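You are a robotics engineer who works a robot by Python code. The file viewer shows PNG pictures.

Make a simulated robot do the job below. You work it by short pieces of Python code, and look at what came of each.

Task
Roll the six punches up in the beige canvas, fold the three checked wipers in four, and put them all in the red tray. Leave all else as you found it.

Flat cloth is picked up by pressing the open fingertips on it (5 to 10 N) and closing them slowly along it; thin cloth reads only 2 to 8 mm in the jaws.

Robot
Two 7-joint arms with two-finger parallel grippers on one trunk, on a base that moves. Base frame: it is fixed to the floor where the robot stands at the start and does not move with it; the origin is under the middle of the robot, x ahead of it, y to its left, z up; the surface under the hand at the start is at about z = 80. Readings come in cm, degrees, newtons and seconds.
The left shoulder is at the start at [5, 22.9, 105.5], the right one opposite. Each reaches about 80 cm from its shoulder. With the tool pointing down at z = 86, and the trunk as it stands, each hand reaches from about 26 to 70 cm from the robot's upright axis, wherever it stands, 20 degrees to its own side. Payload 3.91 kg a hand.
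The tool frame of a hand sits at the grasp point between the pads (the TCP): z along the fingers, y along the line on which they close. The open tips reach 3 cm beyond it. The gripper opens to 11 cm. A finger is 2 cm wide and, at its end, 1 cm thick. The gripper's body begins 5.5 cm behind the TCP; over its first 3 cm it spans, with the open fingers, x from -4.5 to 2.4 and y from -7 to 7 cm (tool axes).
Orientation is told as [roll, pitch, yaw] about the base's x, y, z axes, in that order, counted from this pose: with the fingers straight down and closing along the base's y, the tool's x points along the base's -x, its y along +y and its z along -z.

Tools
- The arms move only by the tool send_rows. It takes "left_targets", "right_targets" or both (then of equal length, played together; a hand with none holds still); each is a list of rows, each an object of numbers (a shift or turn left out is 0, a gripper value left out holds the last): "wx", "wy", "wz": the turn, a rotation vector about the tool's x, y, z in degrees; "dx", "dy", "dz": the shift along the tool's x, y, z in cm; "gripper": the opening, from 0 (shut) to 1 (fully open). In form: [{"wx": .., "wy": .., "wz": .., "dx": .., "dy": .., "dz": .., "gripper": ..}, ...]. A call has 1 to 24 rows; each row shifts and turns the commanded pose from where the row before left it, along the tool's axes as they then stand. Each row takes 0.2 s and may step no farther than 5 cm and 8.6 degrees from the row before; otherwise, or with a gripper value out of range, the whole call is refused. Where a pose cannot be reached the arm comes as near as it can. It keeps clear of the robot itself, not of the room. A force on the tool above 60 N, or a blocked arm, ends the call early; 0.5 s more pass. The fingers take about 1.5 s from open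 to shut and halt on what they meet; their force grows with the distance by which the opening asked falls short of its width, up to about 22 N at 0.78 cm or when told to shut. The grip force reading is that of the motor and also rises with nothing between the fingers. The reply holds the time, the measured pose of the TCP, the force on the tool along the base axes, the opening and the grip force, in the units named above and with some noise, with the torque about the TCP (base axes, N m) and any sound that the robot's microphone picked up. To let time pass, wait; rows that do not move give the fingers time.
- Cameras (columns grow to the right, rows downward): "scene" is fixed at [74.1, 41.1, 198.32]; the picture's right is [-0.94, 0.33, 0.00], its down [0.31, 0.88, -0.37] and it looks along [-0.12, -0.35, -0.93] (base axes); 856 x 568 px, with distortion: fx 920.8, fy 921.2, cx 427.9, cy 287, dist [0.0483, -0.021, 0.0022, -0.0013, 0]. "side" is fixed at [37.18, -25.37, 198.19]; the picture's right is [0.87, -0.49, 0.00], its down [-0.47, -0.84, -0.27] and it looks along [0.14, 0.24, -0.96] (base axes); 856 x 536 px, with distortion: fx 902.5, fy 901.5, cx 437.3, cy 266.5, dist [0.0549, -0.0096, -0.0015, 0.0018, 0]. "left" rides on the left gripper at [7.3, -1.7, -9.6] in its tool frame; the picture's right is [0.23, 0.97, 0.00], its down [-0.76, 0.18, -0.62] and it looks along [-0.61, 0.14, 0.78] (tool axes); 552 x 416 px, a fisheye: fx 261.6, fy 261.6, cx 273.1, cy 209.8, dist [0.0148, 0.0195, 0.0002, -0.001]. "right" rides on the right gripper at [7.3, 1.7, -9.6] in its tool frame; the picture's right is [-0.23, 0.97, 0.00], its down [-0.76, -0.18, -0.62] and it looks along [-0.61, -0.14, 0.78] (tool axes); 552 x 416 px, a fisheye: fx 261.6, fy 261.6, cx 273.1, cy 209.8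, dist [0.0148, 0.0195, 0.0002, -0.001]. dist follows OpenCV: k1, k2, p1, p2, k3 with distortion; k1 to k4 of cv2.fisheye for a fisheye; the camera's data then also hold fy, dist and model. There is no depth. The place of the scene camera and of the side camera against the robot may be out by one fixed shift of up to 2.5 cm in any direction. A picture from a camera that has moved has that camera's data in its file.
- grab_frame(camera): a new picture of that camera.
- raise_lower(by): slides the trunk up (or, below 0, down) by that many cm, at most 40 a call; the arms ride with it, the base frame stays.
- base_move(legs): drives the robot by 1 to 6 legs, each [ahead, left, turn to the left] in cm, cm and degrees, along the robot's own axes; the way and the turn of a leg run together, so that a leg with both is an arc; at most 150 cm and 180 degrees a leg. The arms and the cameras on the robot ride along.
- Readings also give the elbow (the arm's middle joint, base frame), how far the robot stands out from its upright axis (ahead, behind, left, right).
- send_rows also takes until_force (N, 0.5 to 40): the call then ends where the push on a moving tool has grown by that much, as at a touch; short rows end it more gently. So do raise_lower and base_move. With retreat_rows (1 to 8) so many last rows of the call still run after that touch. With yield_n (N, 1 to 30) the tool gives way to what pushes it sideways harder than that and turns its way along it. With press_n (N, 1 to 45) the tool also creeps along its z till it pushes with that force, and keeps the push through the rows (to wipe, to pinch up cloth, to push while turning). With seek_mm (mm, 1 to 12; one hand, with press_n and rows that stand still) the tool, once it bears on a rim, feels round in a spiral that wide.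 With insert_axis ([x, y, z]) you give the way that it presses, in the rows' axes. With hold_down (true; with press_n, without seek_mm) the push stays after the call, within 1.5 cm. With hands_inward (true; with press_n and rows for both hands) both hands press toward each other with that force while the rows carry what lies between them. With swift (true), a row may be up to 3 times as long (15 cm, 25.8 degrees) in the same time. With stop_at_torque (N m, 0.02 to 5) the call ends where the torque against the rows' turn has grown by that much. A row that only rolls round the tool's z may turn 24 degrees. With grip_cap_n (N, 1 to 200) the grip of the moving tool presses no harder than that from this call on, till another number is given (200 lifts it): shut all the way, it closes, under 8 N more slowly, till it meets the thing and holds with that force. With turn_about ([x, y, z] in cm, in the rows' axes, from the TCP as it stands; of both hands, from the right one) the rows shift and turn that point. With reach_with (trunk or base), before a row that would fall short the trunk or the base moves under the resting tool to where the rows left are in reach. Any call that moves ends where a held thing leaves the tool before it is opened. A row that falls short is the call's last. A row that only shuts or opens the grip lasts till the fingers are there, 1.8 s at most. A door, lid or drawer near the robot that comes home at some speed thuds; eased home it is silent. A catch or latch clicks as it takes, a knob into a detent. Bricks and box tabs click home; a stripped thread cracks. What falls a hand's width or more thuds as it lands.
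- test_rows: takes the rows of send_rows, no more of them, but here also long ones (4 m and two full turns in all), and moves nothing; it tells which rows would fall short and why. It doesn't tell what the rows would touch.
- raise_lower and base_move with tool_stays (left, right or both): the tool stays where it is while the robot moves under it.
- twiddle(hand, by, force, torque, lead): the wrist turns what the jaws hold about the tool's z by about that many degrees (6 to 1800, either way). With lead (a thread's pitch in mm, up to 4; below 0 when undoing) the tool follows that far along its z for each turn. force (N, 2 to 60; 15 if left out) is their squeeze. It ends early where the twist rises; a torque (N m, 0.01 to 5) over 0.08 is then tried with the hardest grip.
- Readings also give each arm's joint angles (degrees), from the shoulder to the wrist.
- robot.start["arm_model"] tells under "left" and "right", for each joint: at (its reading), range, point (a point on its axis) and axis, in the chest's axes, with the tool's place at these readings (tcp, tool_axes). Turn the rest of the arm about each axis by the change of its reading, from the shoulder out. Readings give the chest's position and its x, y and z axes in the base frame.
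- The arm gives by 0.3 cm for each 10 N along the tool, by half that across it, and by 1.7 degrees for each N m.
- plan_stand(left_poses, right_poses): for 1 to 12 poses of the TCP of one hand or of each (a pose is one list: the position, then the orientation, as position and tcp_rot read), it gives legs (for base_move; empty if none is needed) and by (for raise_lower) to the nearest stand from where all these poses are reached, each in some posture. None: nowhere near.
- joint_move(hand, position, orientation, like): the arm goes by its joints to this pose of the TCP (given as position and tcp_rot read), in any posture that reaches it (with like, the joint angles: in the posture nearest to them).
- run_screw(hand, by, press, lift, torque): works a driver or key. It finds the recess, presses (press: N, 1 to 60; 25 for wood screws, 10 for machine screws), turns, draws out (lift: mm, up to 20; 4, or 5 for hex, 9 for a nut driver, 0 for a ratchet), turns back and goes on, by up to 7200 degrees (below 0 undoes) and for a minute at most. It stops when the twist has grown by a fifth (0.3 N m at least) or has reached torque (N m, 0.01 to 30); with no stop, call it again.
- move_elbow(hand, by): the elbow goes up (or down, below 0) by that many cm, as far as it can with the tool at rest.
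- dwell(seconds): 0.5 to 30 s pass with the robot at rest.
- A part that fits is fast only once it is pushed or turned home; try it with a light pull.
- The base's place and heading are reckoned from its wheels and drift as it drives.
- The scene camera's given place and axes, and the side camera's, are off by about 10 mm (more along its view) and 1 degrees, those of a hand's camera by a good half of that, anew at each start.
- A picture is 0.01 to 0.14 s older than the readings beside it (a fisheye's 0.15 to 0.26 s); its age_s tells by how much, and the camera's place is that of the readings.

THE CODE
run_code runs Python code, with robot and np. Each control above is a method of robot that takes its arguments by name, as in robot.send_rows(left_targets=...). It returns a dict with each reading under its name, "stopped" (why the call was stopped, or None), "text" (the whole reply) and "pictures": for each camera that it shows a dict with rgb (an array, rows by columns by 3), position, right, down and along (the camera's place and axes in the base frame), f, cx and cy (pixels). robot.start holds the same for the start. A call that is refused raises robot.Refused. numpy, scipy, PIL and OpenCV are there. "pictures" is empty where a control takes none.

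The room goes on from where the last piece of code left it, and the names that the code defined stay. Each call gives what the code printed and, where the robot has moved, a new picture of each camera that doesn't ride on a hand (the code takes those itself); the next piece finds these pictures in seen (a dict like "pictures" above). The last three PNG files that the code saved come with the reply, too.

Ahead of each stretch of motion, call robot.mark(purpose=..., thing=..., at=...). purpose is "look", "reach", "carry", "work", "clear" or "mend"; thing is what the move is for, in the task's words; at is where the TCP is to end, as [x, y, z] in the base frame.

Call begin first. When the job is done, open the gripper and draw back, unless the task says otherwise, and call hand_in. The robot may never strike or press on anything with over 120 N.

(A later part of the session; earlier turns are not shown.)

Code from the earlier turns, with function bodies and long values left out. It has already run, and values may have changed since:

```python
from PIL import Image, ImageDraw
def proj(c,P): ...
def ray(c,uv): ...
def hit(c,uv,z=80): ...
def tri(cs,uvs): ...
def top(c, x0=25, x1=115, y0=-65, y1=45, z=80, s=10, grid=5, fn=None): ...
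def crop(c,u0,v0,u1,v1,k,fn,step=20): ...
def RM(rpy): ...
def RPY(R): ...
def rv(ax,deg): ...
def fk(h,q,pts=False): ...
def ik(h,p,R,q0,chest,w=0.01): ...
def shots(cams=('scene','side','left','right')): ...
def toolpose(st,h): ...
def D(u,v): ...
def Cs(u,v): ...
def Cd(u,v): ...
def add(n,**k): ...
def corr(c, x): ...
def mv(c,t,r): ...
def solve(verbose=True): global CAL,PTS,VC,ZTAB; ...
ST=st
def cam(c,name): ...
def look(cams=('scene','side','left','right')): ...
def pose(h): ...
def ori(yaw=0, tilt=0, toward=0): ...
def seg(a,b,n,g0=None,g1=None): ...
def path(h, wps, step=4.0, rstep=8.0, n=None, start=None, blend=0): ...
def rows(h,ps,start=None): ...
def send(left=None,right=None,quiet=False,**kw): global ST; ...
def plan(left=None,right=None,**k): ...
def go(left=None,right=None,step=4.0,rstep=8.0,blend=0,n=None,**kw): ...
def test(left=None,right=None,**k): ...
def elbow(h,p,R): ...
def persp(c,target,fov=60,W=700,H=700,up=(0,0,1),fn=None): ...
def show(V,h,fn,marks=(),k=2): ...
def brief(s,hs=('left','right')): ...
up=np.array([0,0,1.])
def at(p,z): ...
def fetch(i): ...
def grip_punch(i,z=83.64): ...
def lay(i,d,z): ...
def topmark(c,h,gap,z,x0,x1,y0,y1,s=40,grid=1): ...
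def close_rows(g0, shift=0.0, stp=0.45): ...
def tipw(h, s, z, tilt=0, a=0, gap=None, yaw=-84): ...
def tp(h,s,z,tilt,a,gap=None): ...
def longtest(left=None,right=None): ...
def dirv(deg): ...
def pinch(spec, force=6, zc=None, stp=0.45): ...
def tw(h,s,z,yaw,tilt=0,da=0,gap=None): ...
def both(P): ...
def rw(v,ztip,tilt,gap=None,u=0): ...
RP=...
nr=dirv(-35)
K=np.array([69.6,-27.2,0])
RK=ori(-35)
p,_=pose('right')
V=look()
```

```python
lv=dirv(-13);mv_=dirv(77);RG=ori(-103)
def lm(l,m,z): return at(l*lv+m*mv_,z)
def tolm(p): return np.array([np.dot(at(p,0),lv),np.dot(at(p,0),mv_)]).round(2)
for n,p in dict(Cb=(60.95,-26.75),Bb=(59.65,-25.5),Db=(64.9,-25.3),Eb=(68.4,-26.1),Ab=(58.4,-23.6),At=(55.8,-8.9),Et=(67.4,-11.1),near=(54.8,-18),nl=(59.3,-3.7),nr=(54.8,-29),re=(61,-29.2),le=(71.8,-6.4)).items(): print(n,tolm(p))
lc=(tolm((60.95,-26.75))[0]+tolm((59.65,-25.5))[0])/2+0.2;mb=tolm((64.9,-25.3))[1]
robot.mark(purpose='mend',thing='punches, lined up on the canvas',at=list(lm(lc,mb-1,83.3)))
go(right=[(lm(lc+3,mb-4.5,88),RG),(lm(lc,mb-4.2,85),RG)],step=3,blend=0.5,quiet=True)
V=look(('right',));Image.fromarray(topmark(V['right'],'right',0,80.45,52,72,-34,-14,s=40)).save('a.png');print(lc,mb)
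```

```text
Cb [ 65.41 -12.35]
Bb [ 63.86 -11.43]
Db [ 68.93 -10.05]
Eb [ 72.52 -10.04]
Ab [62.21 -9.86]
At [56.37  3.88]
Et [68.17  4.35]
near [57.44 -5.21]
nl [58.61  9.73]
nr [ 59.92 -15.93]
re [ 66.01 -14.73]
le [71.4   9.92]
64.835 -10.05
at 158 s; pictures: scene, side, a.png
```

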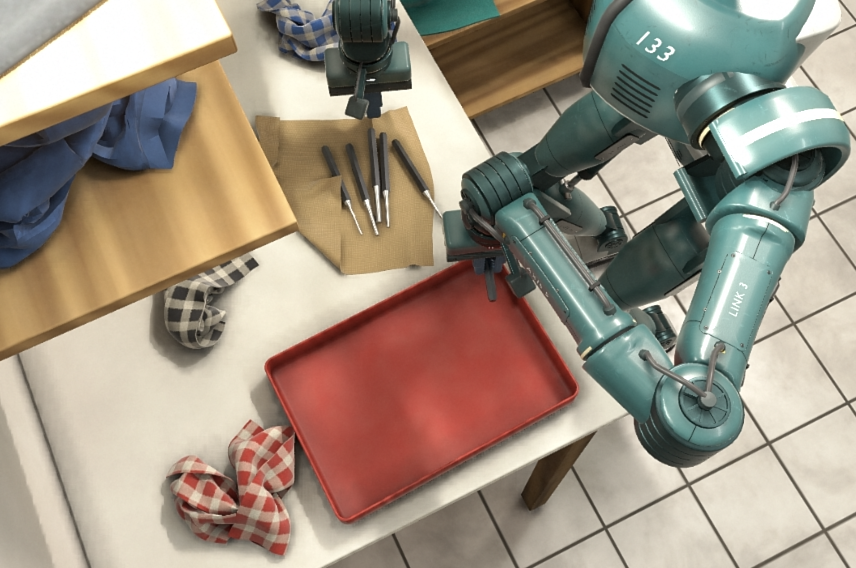

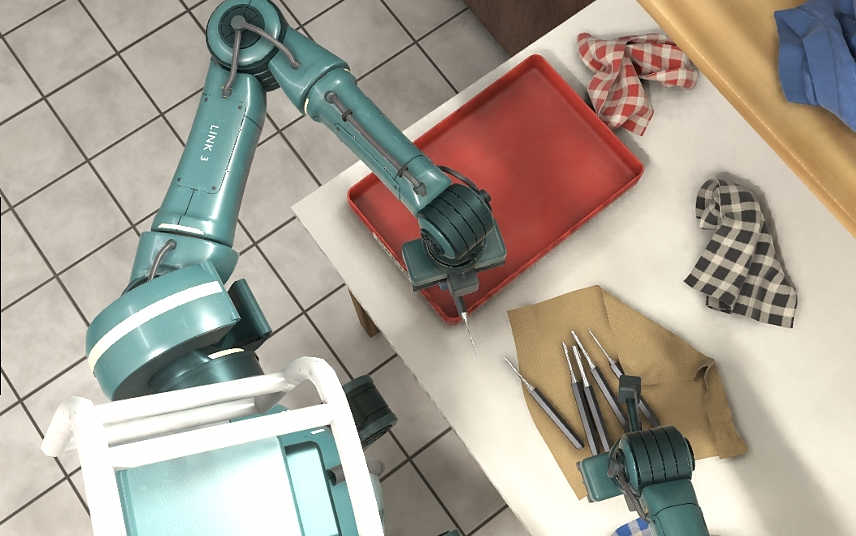

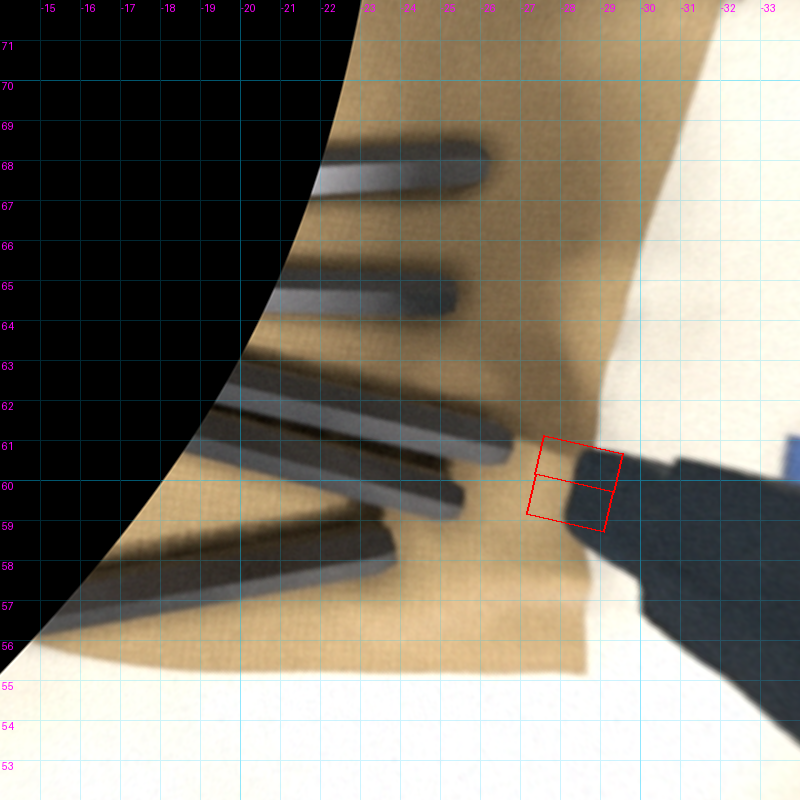

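```python
go(right=[(lm(lc,mb-4.1,83.3),RG),(lm(lc,mb-1.05,83.3),RG)],step=0.7,until_force=5)
go(right=[(lm(lc,mb-1.6,83.6),RG),(lm(lc+0.5,mb-1.5,85.5),RG,9.9),(lm(67.75,-5.6,85.5),RG)],step=1.0,quiet=True)
V=look();Image.fromarray(topmark(V['right'],'right',9.9,80.45,52,74,-32,-8,s=40)).save('a.png');brief(ST,['right'])
```

```text
r [ 60.7  -25.42  83.37] [   0.3    0.2 -103.2] F [ 0.2 -0.2 -0.1] gap 0.0 gf 17.2 elb [ 51. -52. 113.]
  r [ 64.76 -20.65  85.45] [  -0.4    0.2 -102.8] F [0.2 0.5 0.1] gap 9.88 gf 0.0 elb [ 53. -47. 113.]
at 162 s; pictures: scene, side, a.png
```

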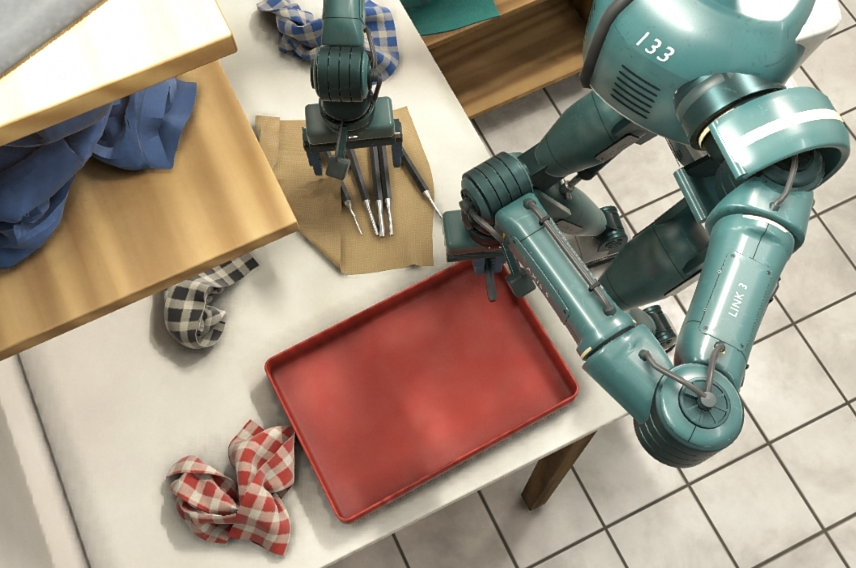

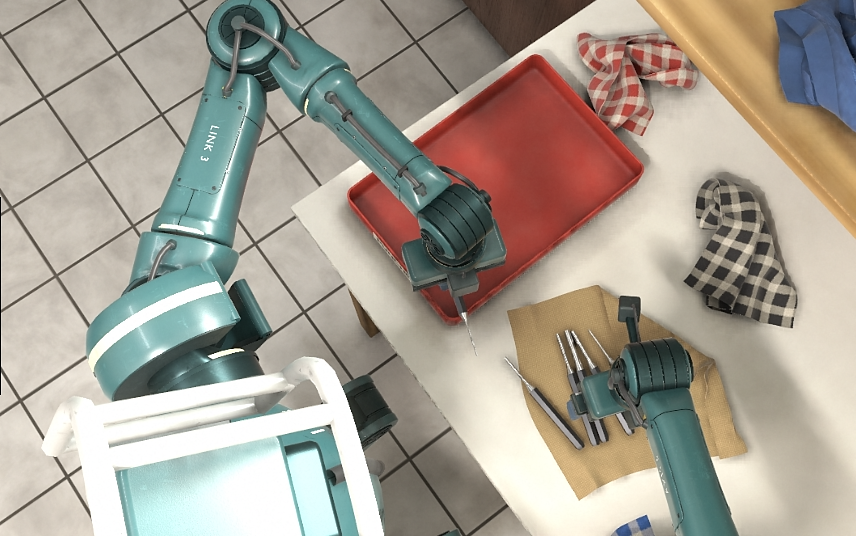

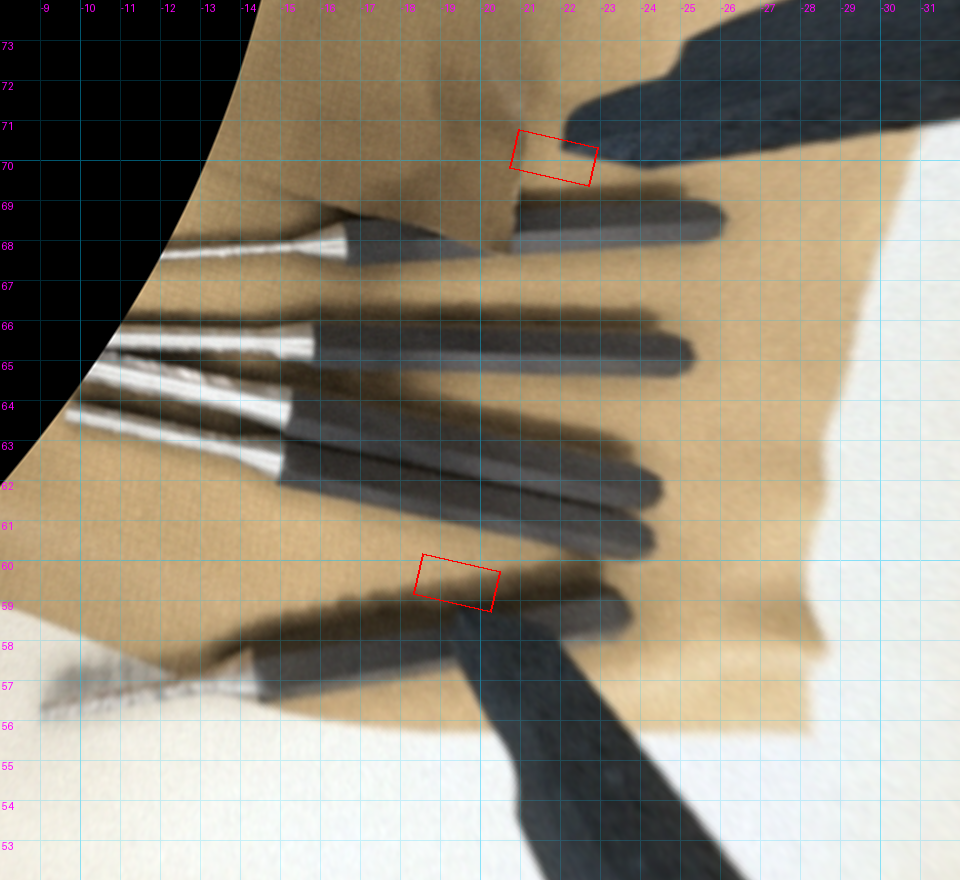

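```python
V=look(['scene','side','left','right'])
print(pose('left'),pose('right'))
```

```text
(array([54.07,  2.07, 90.98]), array([[ 0.2 ,  0.98,  0.  ],
       [ 0.98, -0.2 , -0.  ],
       [-0.  ,  0.  , -1.  ]])) (array([ 64.76, -20.65,  85.45]), array([[ 0.22,  0.98, -0.01],
       [ 0.98, -0.22,  0.  ],
       [ 0.  , -0.01, -1.  ]]))
at 162 s; pictures: none, as the robot has not moved
```

```python
V=look()
a=top(V['side'],40,105,-60,32,z=80,s=12,grid=5)
Image.fromarray(a).save('a.png')
b=top(V['scene'],40,105,-60,32,z=80,s=12,grid=5)
Image.fromarray(b).save('b.png')
show(V,'right','c.png')
```

```text
at 162 s; pictures: a.png, b.png, c.png
```

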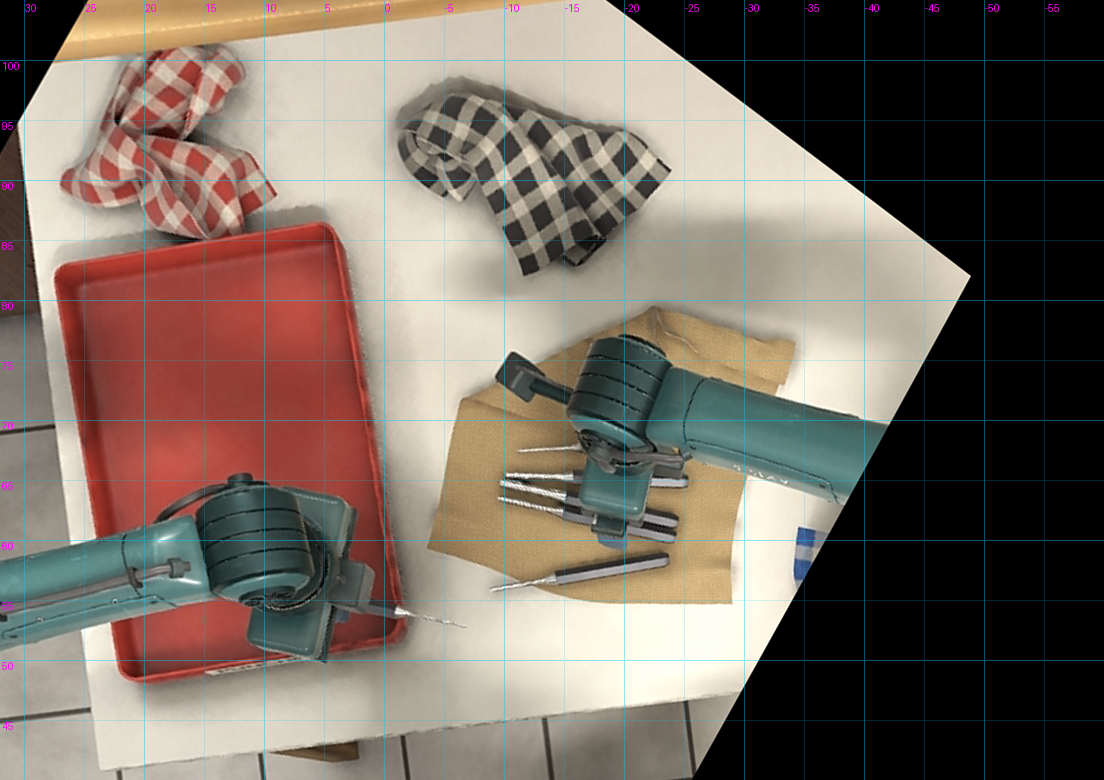

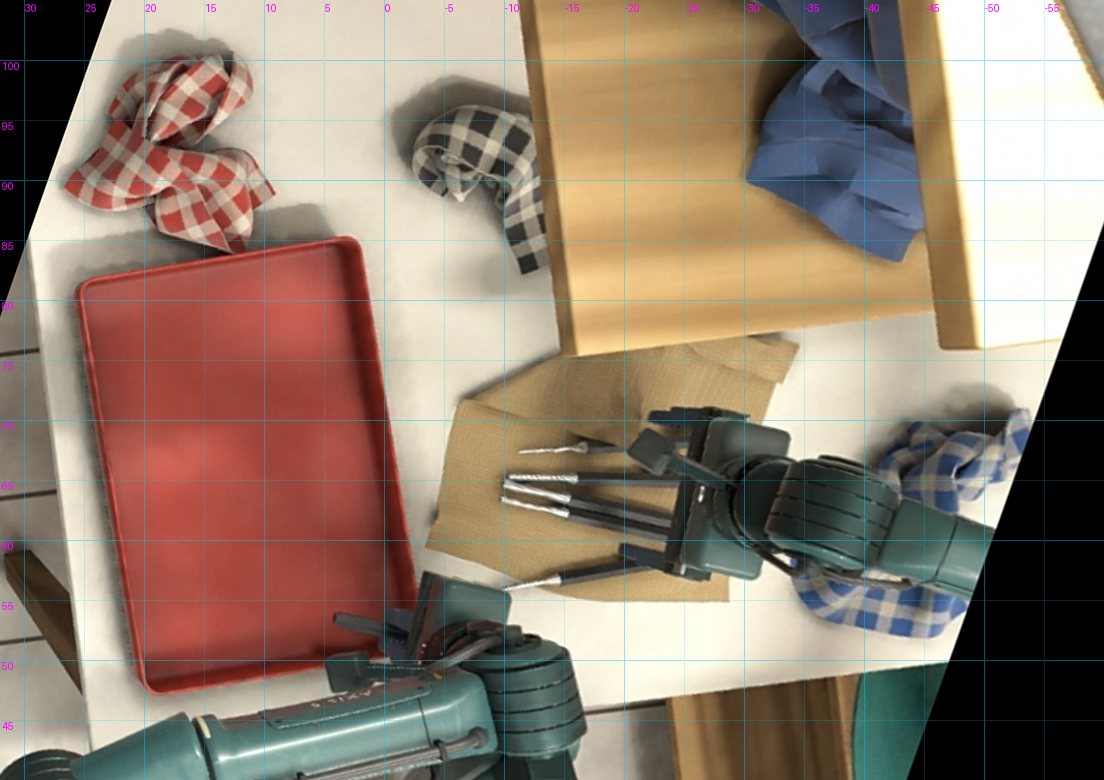

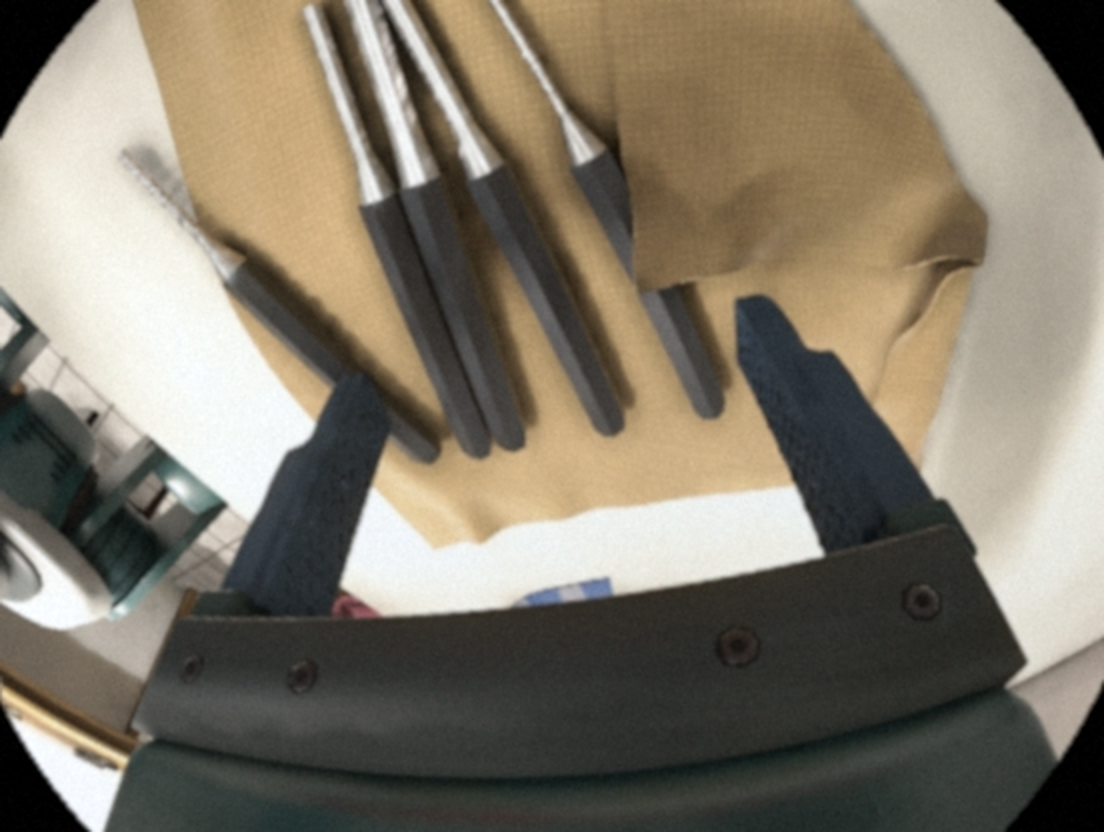

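```python
im=topmark(V['right'],'right',ST['right_finger_gap'],80.4,52,82,-34,-2,s=32,grid=2)
Image.fromarray(im).save('a.png')
print(ST['right_finger_gap'],tolm(pose('right')[0]))
```

```text
9.88 [67.75 -5.55]
at 162 s; pictures: a.png
```

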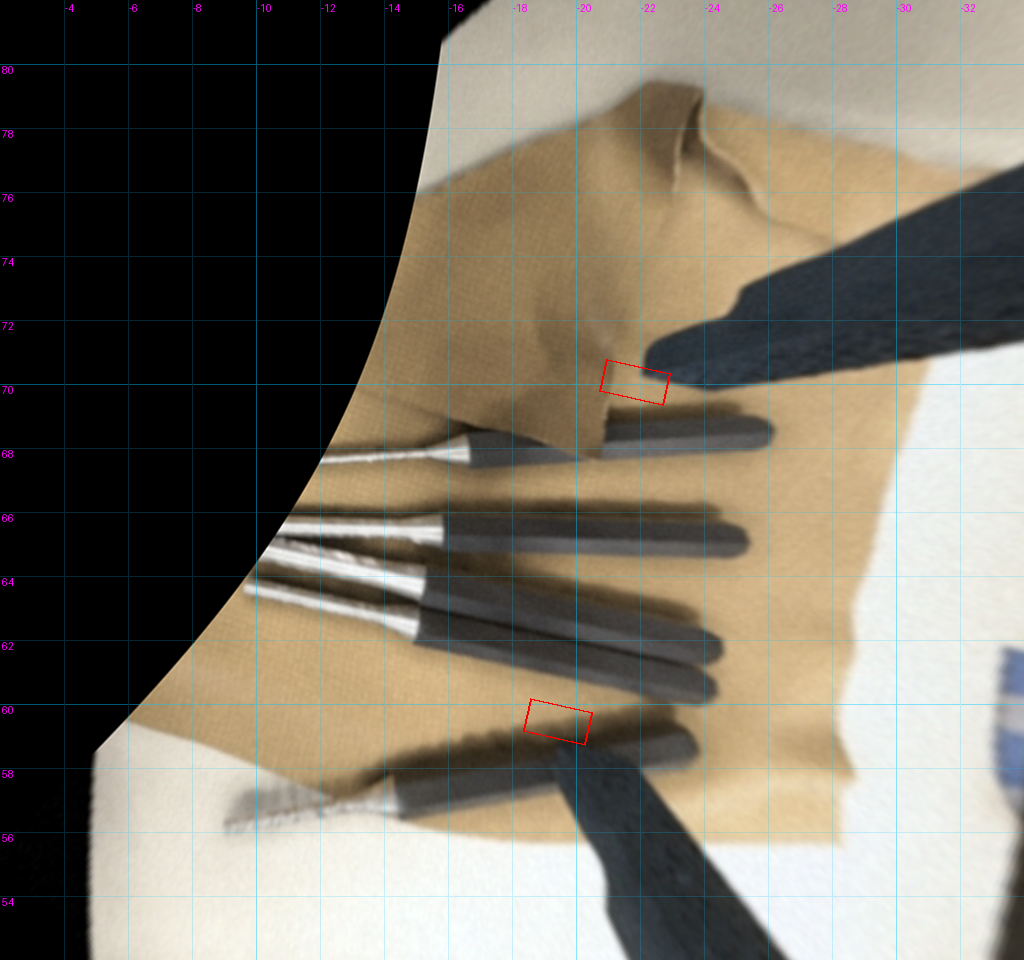

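```python
robot.mark(purpose='mend',thing='punches',at=[65.6,-21.0,83.3])
go(right=[(lm(68.15,-5.65,83.3),RG,None)],step=0.8,until_force=5)
if not ST['stopped']:
    n=10;wp=[(lm(68.15+0.45*(i+1)/n,-5.65,83.3),RG,9.88-(9.88-4.9)*(i+1)/n) for i in range(n)]
    ps=[(p,R,g) for p,R,g in wp]
    send(right=rows('right',ps)+[{}]*2)
V=look();show(V,'right','c.png')
im=topmark(V['right'],'right',ST['right_finger_gap'],80.4,52,82,-34,-2,s=32,grid=2)
Image.fromarray(im).save('a.png')
```

```text
r [ 65.11 -20.91  83.26] [   0.2   -0.3 -102.8] F [0.2 0.3 0.3] gap 9.88 gf 0.1 elb [ 53. -47. 112.]
  r [ 65.48 -20.86  83.36] [   0.1    0.2 -103.2] F [0.  0.5 0. ] gap 4.88 gf 0.4 elb [ 53. -47. 112.]
at 167 s; pictures: scene, side, c.png, a.png
```

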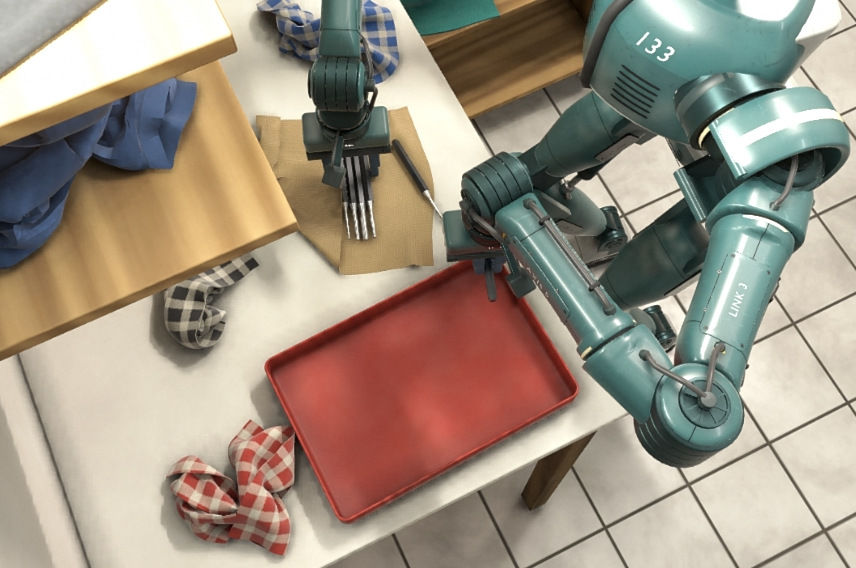

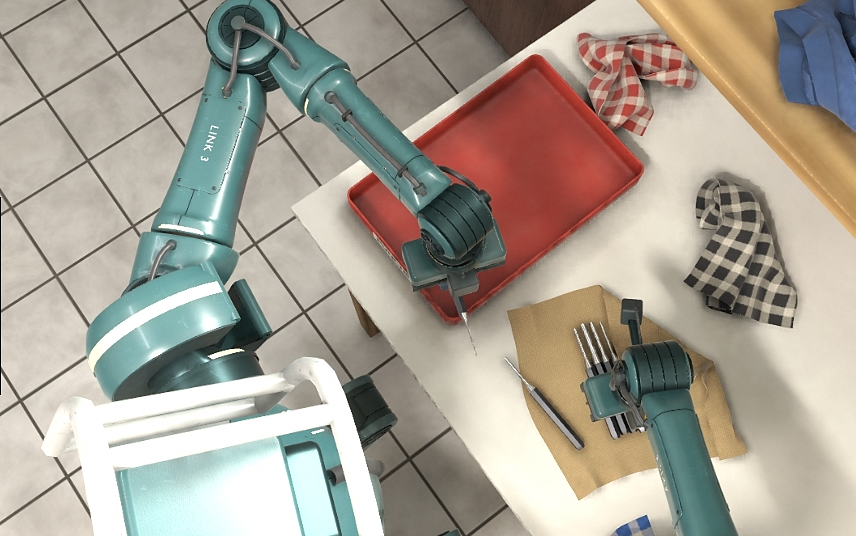

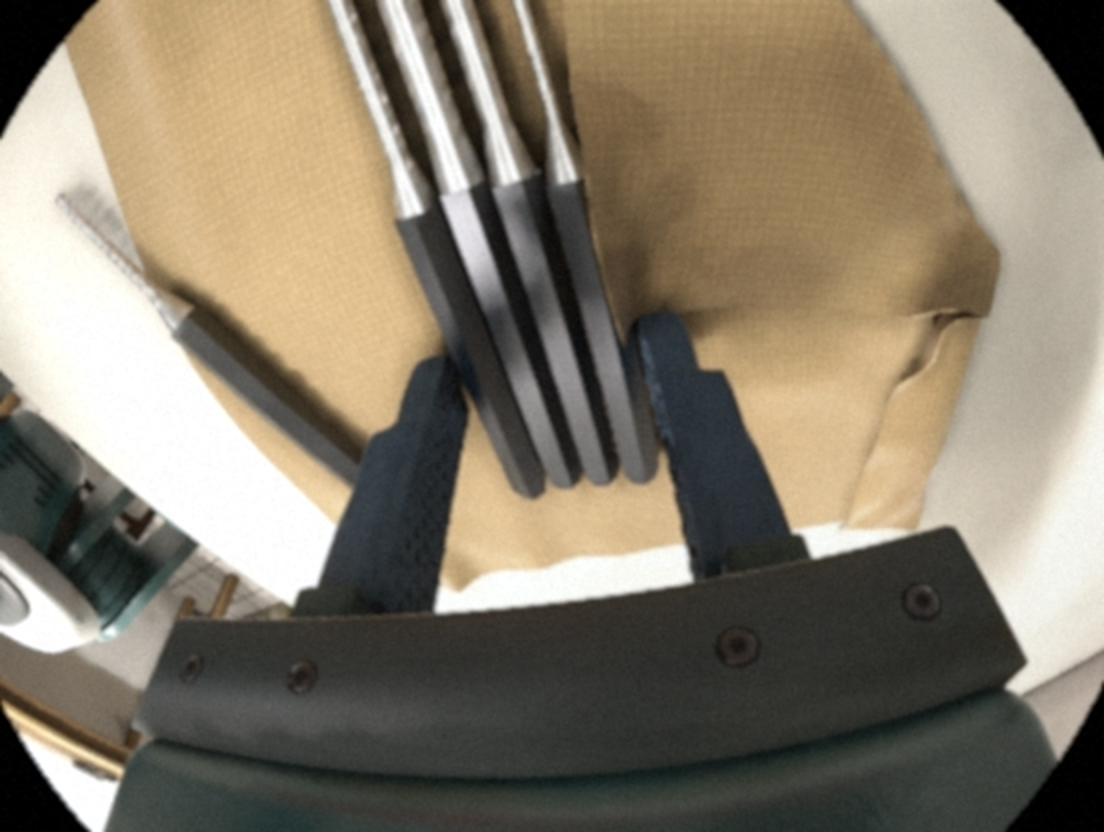

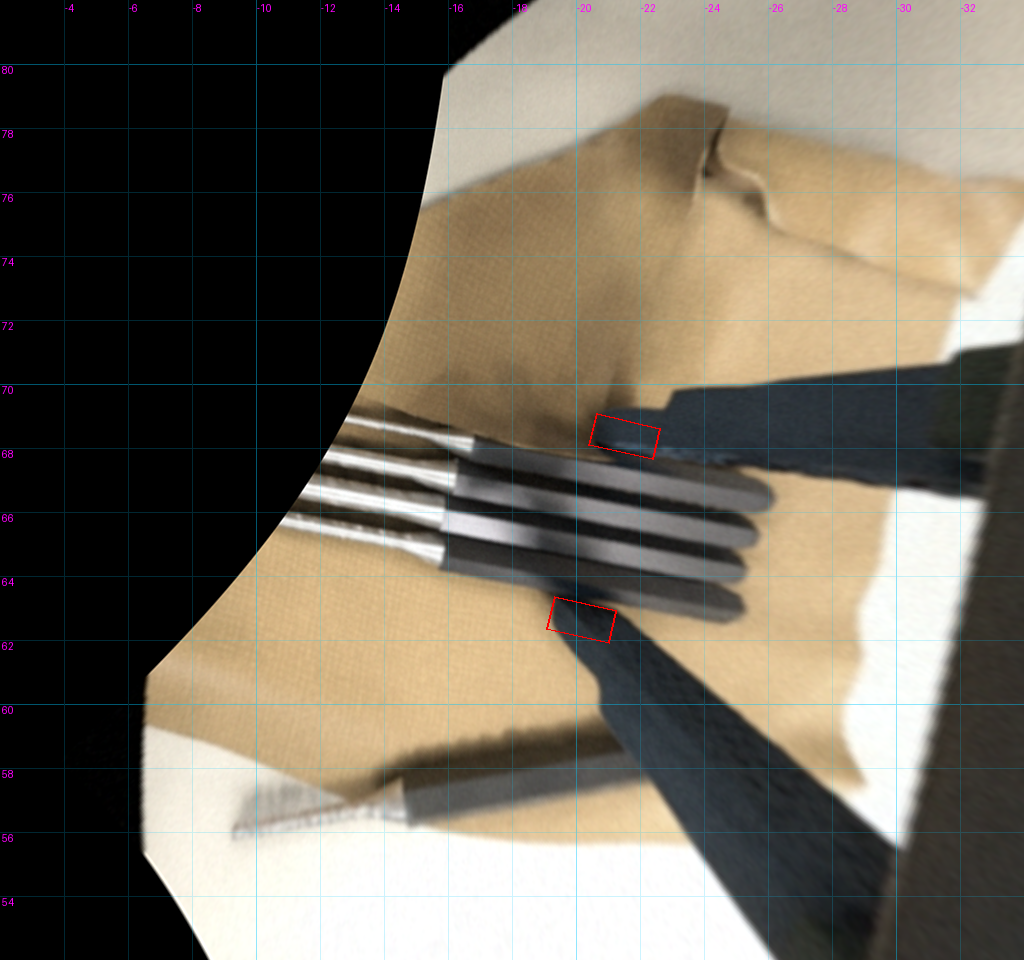

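```python
A0=np.array([57.6,-18.6]);RA=ori(-79.5)
robot.mark(purpose='reach',thing='punch',at=[57.6,-18.6,83.05])
p,R=pose('right')
send(right=[{'gripper':5.6/11}],quiet=True)
go(right=[(at(p,86.3),RG,5.6),(at((p[:2]+A0)/2,87),ori(-91),3.6),(at(A0,85.2),RA,3.2)],step=2.5,blend=0.5)
V=look();show(V,'right','c.png')
im=topmark(V['right'],'right',ST['right_finger_gap'],80.3,50,76,-32,-4,s=36,grid=2)
Image.fromarray(im).save('a.png')
```

```text
  r [ 57.57 -18.67  85.2 ] [  0.1  -0.1 -79.3] F [0.1 0.3 0.1] gap 3.18 gf 0.1 elb [ 53. -47. 114.]
at 169 s; pictures: scene, side, c.png, a.png
```

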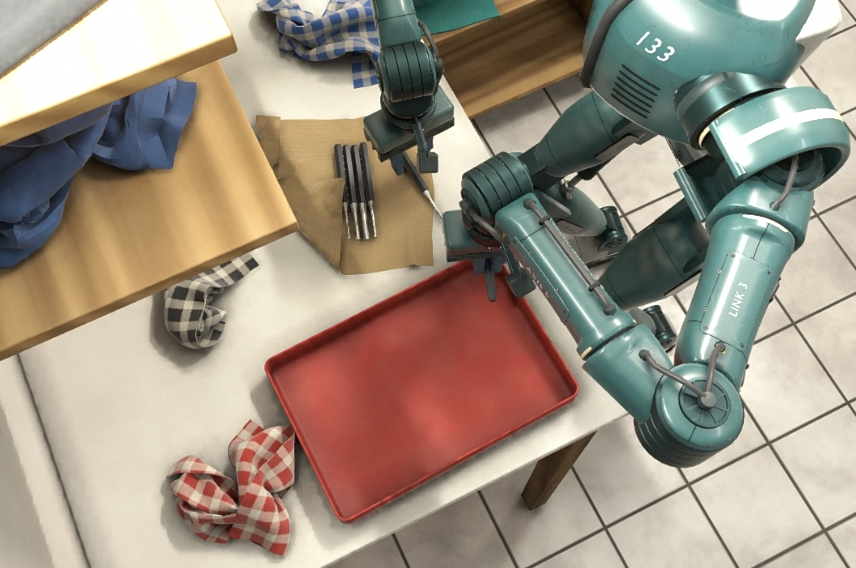

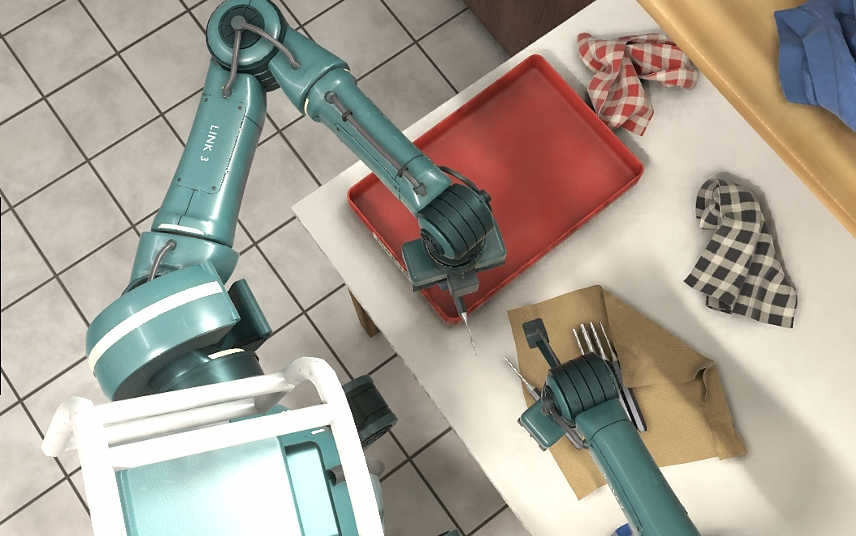

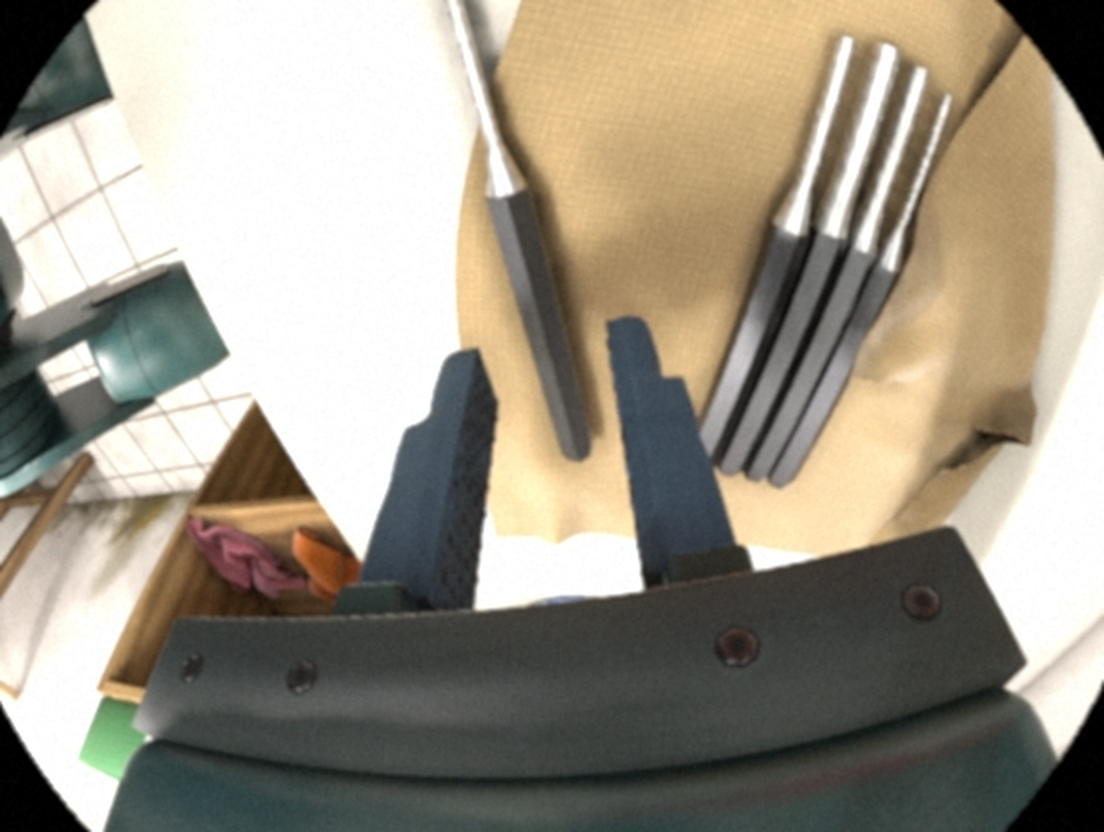

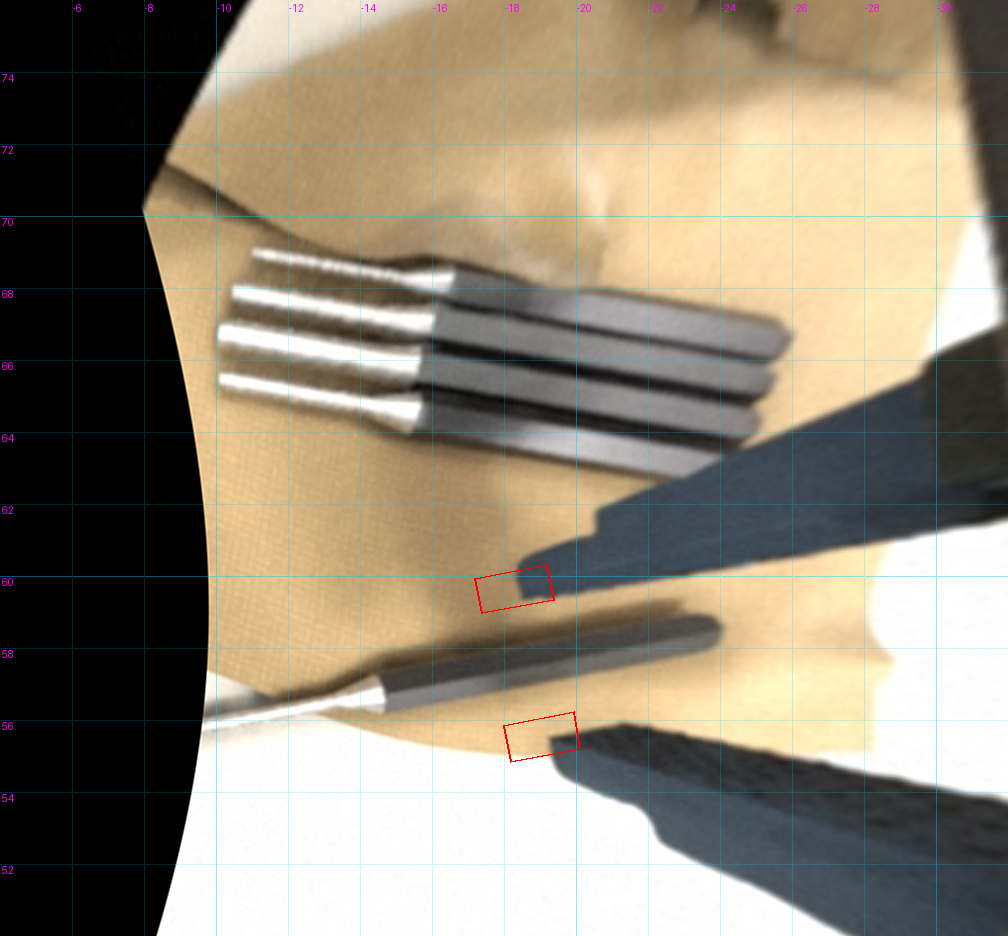

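```python
go(right=[(at([57.6,-18.75],83.12),RA,None)],step=0.6,until_force=3)
r=[{'gripper':0.0}]
if ST['stopped']: r=[{'dz':-0.1,'gripper':0.25}]+r
send(right=r)
if 0.9<ST['right_finger_gap']<1.4:
    G1=np.array([66.73,-20.65]);R1=ori(-99.8)
    robot.mark(purpose='carry',thing='punch onto the row on the canvas',at=[66.73,-20.65,84.2])
    p,_=pose('right')
    go(right=[(at(p,86),RA),(at((p[:2]+G1)/2,86.8),ori(-90)),(at(G1,85.8),R1),(at(G1,85.1),R1)],step=2.2,blend=0.6,quiet=True)
    go(right=[(at(G1,84.15),R1)],step=0.25,until_force=1.8)
V=look();show(V,'right','c.png')
```

```text
r [ 57.53 -18.67  83.16] [  0.   -0.1 -79.5] F [0.4 0.2 0.1] gap 3.18 gf 0.0 elb [ 53. -46. 113.]
  r [ 57.56 -18.68  83.15] [ -0.4   0.2 -79.5] F [0.2 0.3 0.2] gap 1.18 gf 22.1 elb [ 53. -46. 113.]
  r [ 66.73 -20.58  84.18] [   0.2   -0.2 -100.2] F [ 0.2 -0.1  1. ] gap 1.18 gf 21.9 elb [ 53. -46. 112.]
  ! stopped in row 4 (right hand): the force on the tool changed by as much as was asked; the commanded pose now lies on the row's line, as far along as the tool got ["stopped in row 4 (right hand): the force on the tool changed by as much as was asked; the commanded pose now lies on the row's line, as far along as the tool got"]
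at 175 s; pictures: scene, side, c.png
```

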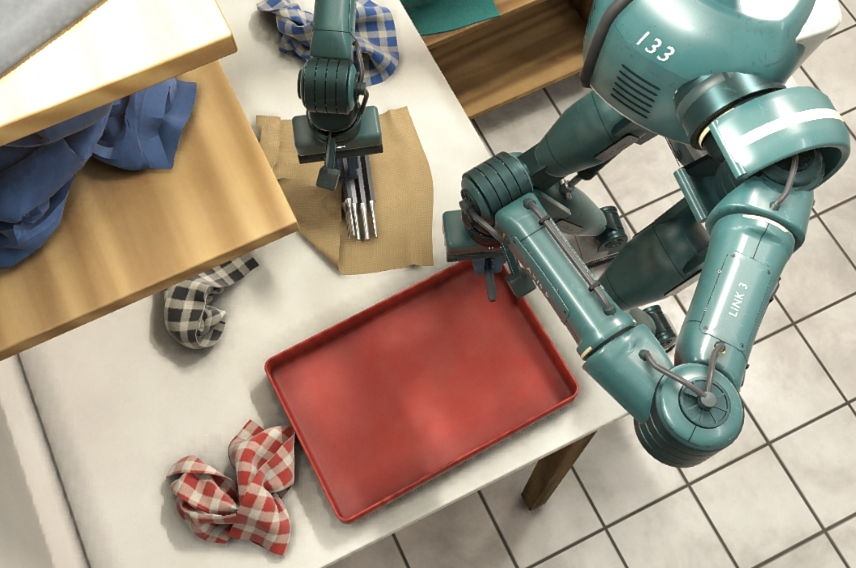

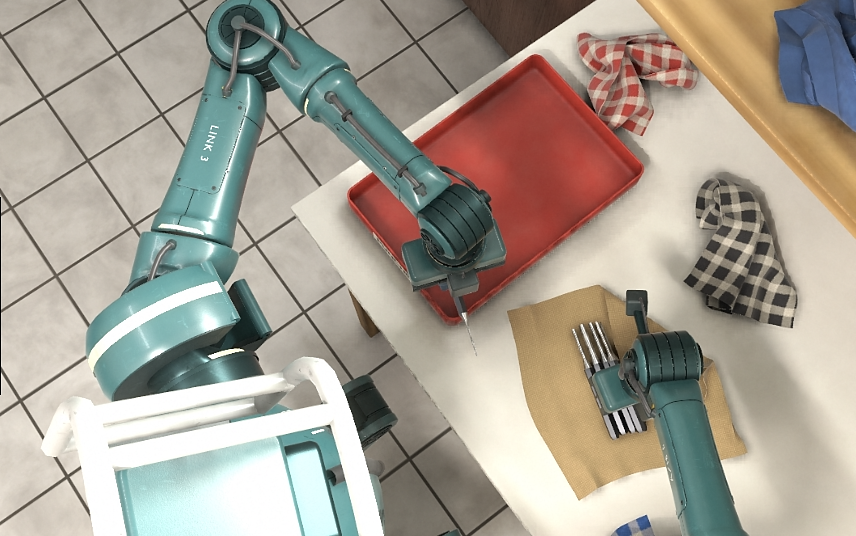

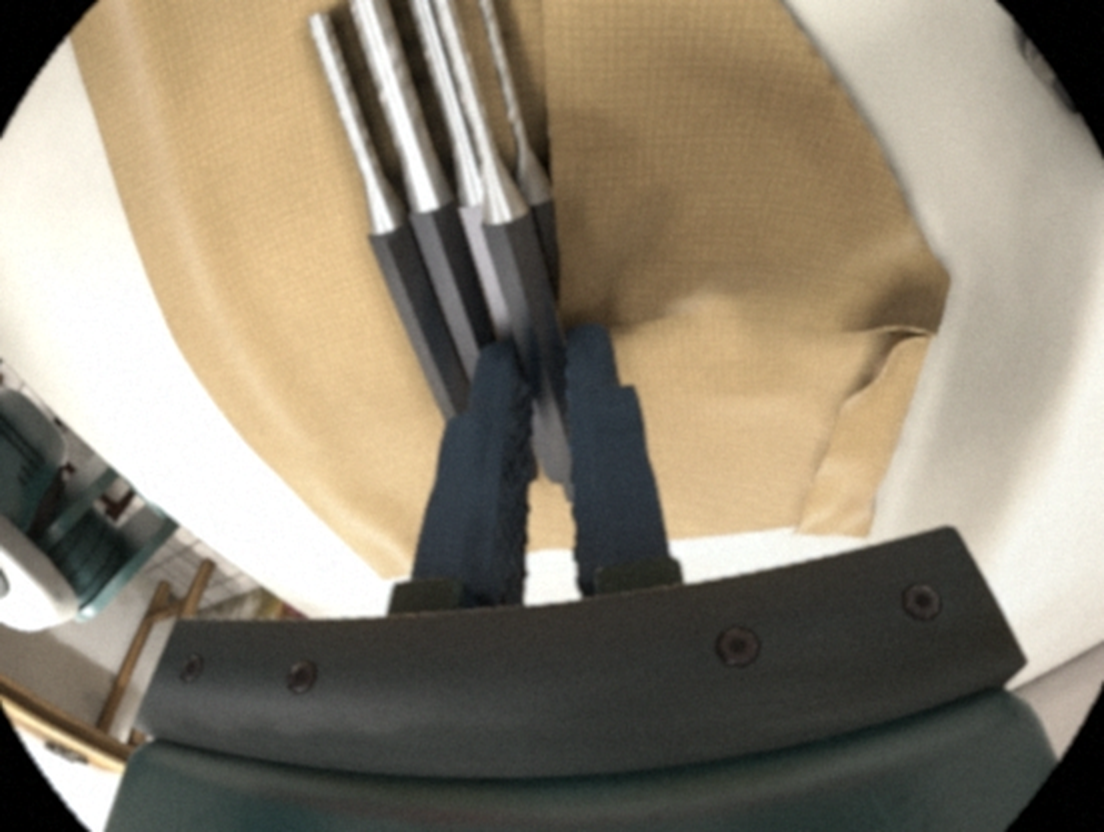

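```python
robot.mark(purpose='clear',thing='punch',at=[55,-33,90])
send(right=[{'dz':-0.05,'gripper':1.9/11},{}],quiet=True)
p,R=pose('right')
go(right=[(at(p,87.5),R,1.9)],step=1.8,quiet=True)
G2=np.array([65.33,-15.6]);R2=ori(-99.8)
robot.mark(purpose='carry',thing='sixth punch onto the row on the canvas',at=[65.33,-15.6,84.6])
pl,Rl=pose('left')
go(right=[(at([62,-28],90),ori(-125),3.6),(at([56,-34],90),ori(-148),3.6),(at([56,-34.01],90),ori(-148),3.6)],
   left=[(at([58,-3],90.5),Rl),(at(G2+[-0.5,2],88.5),R2),(at(G2,86.2),R2)],step=3,blend=0.7)
V=look();show(V,'left','c.png')
im=topmark(V['left'],'left',ST['left_finger_gap'],80.5,56,76,-30,-4,s=40,grid=2)
Image.fromarray(im).save('a.png')
```

```text
l [ 65.34 -15.64  86.18] [ -0.2   0.2 -99.9] F [-0.3  0.  -0.8] gap 1.18 gf 22.9 elb [ 55.  12. 107.]
  r [ 55.95 -34.08  89.98] [   0.2    0.4 -147.6] F [ 0.3  0.2 -0.3] gap 3.59 gf 0.1 elb [ 42. -60. 116.]
at 179 s; pictures: scene, side, c.png, a.png
```

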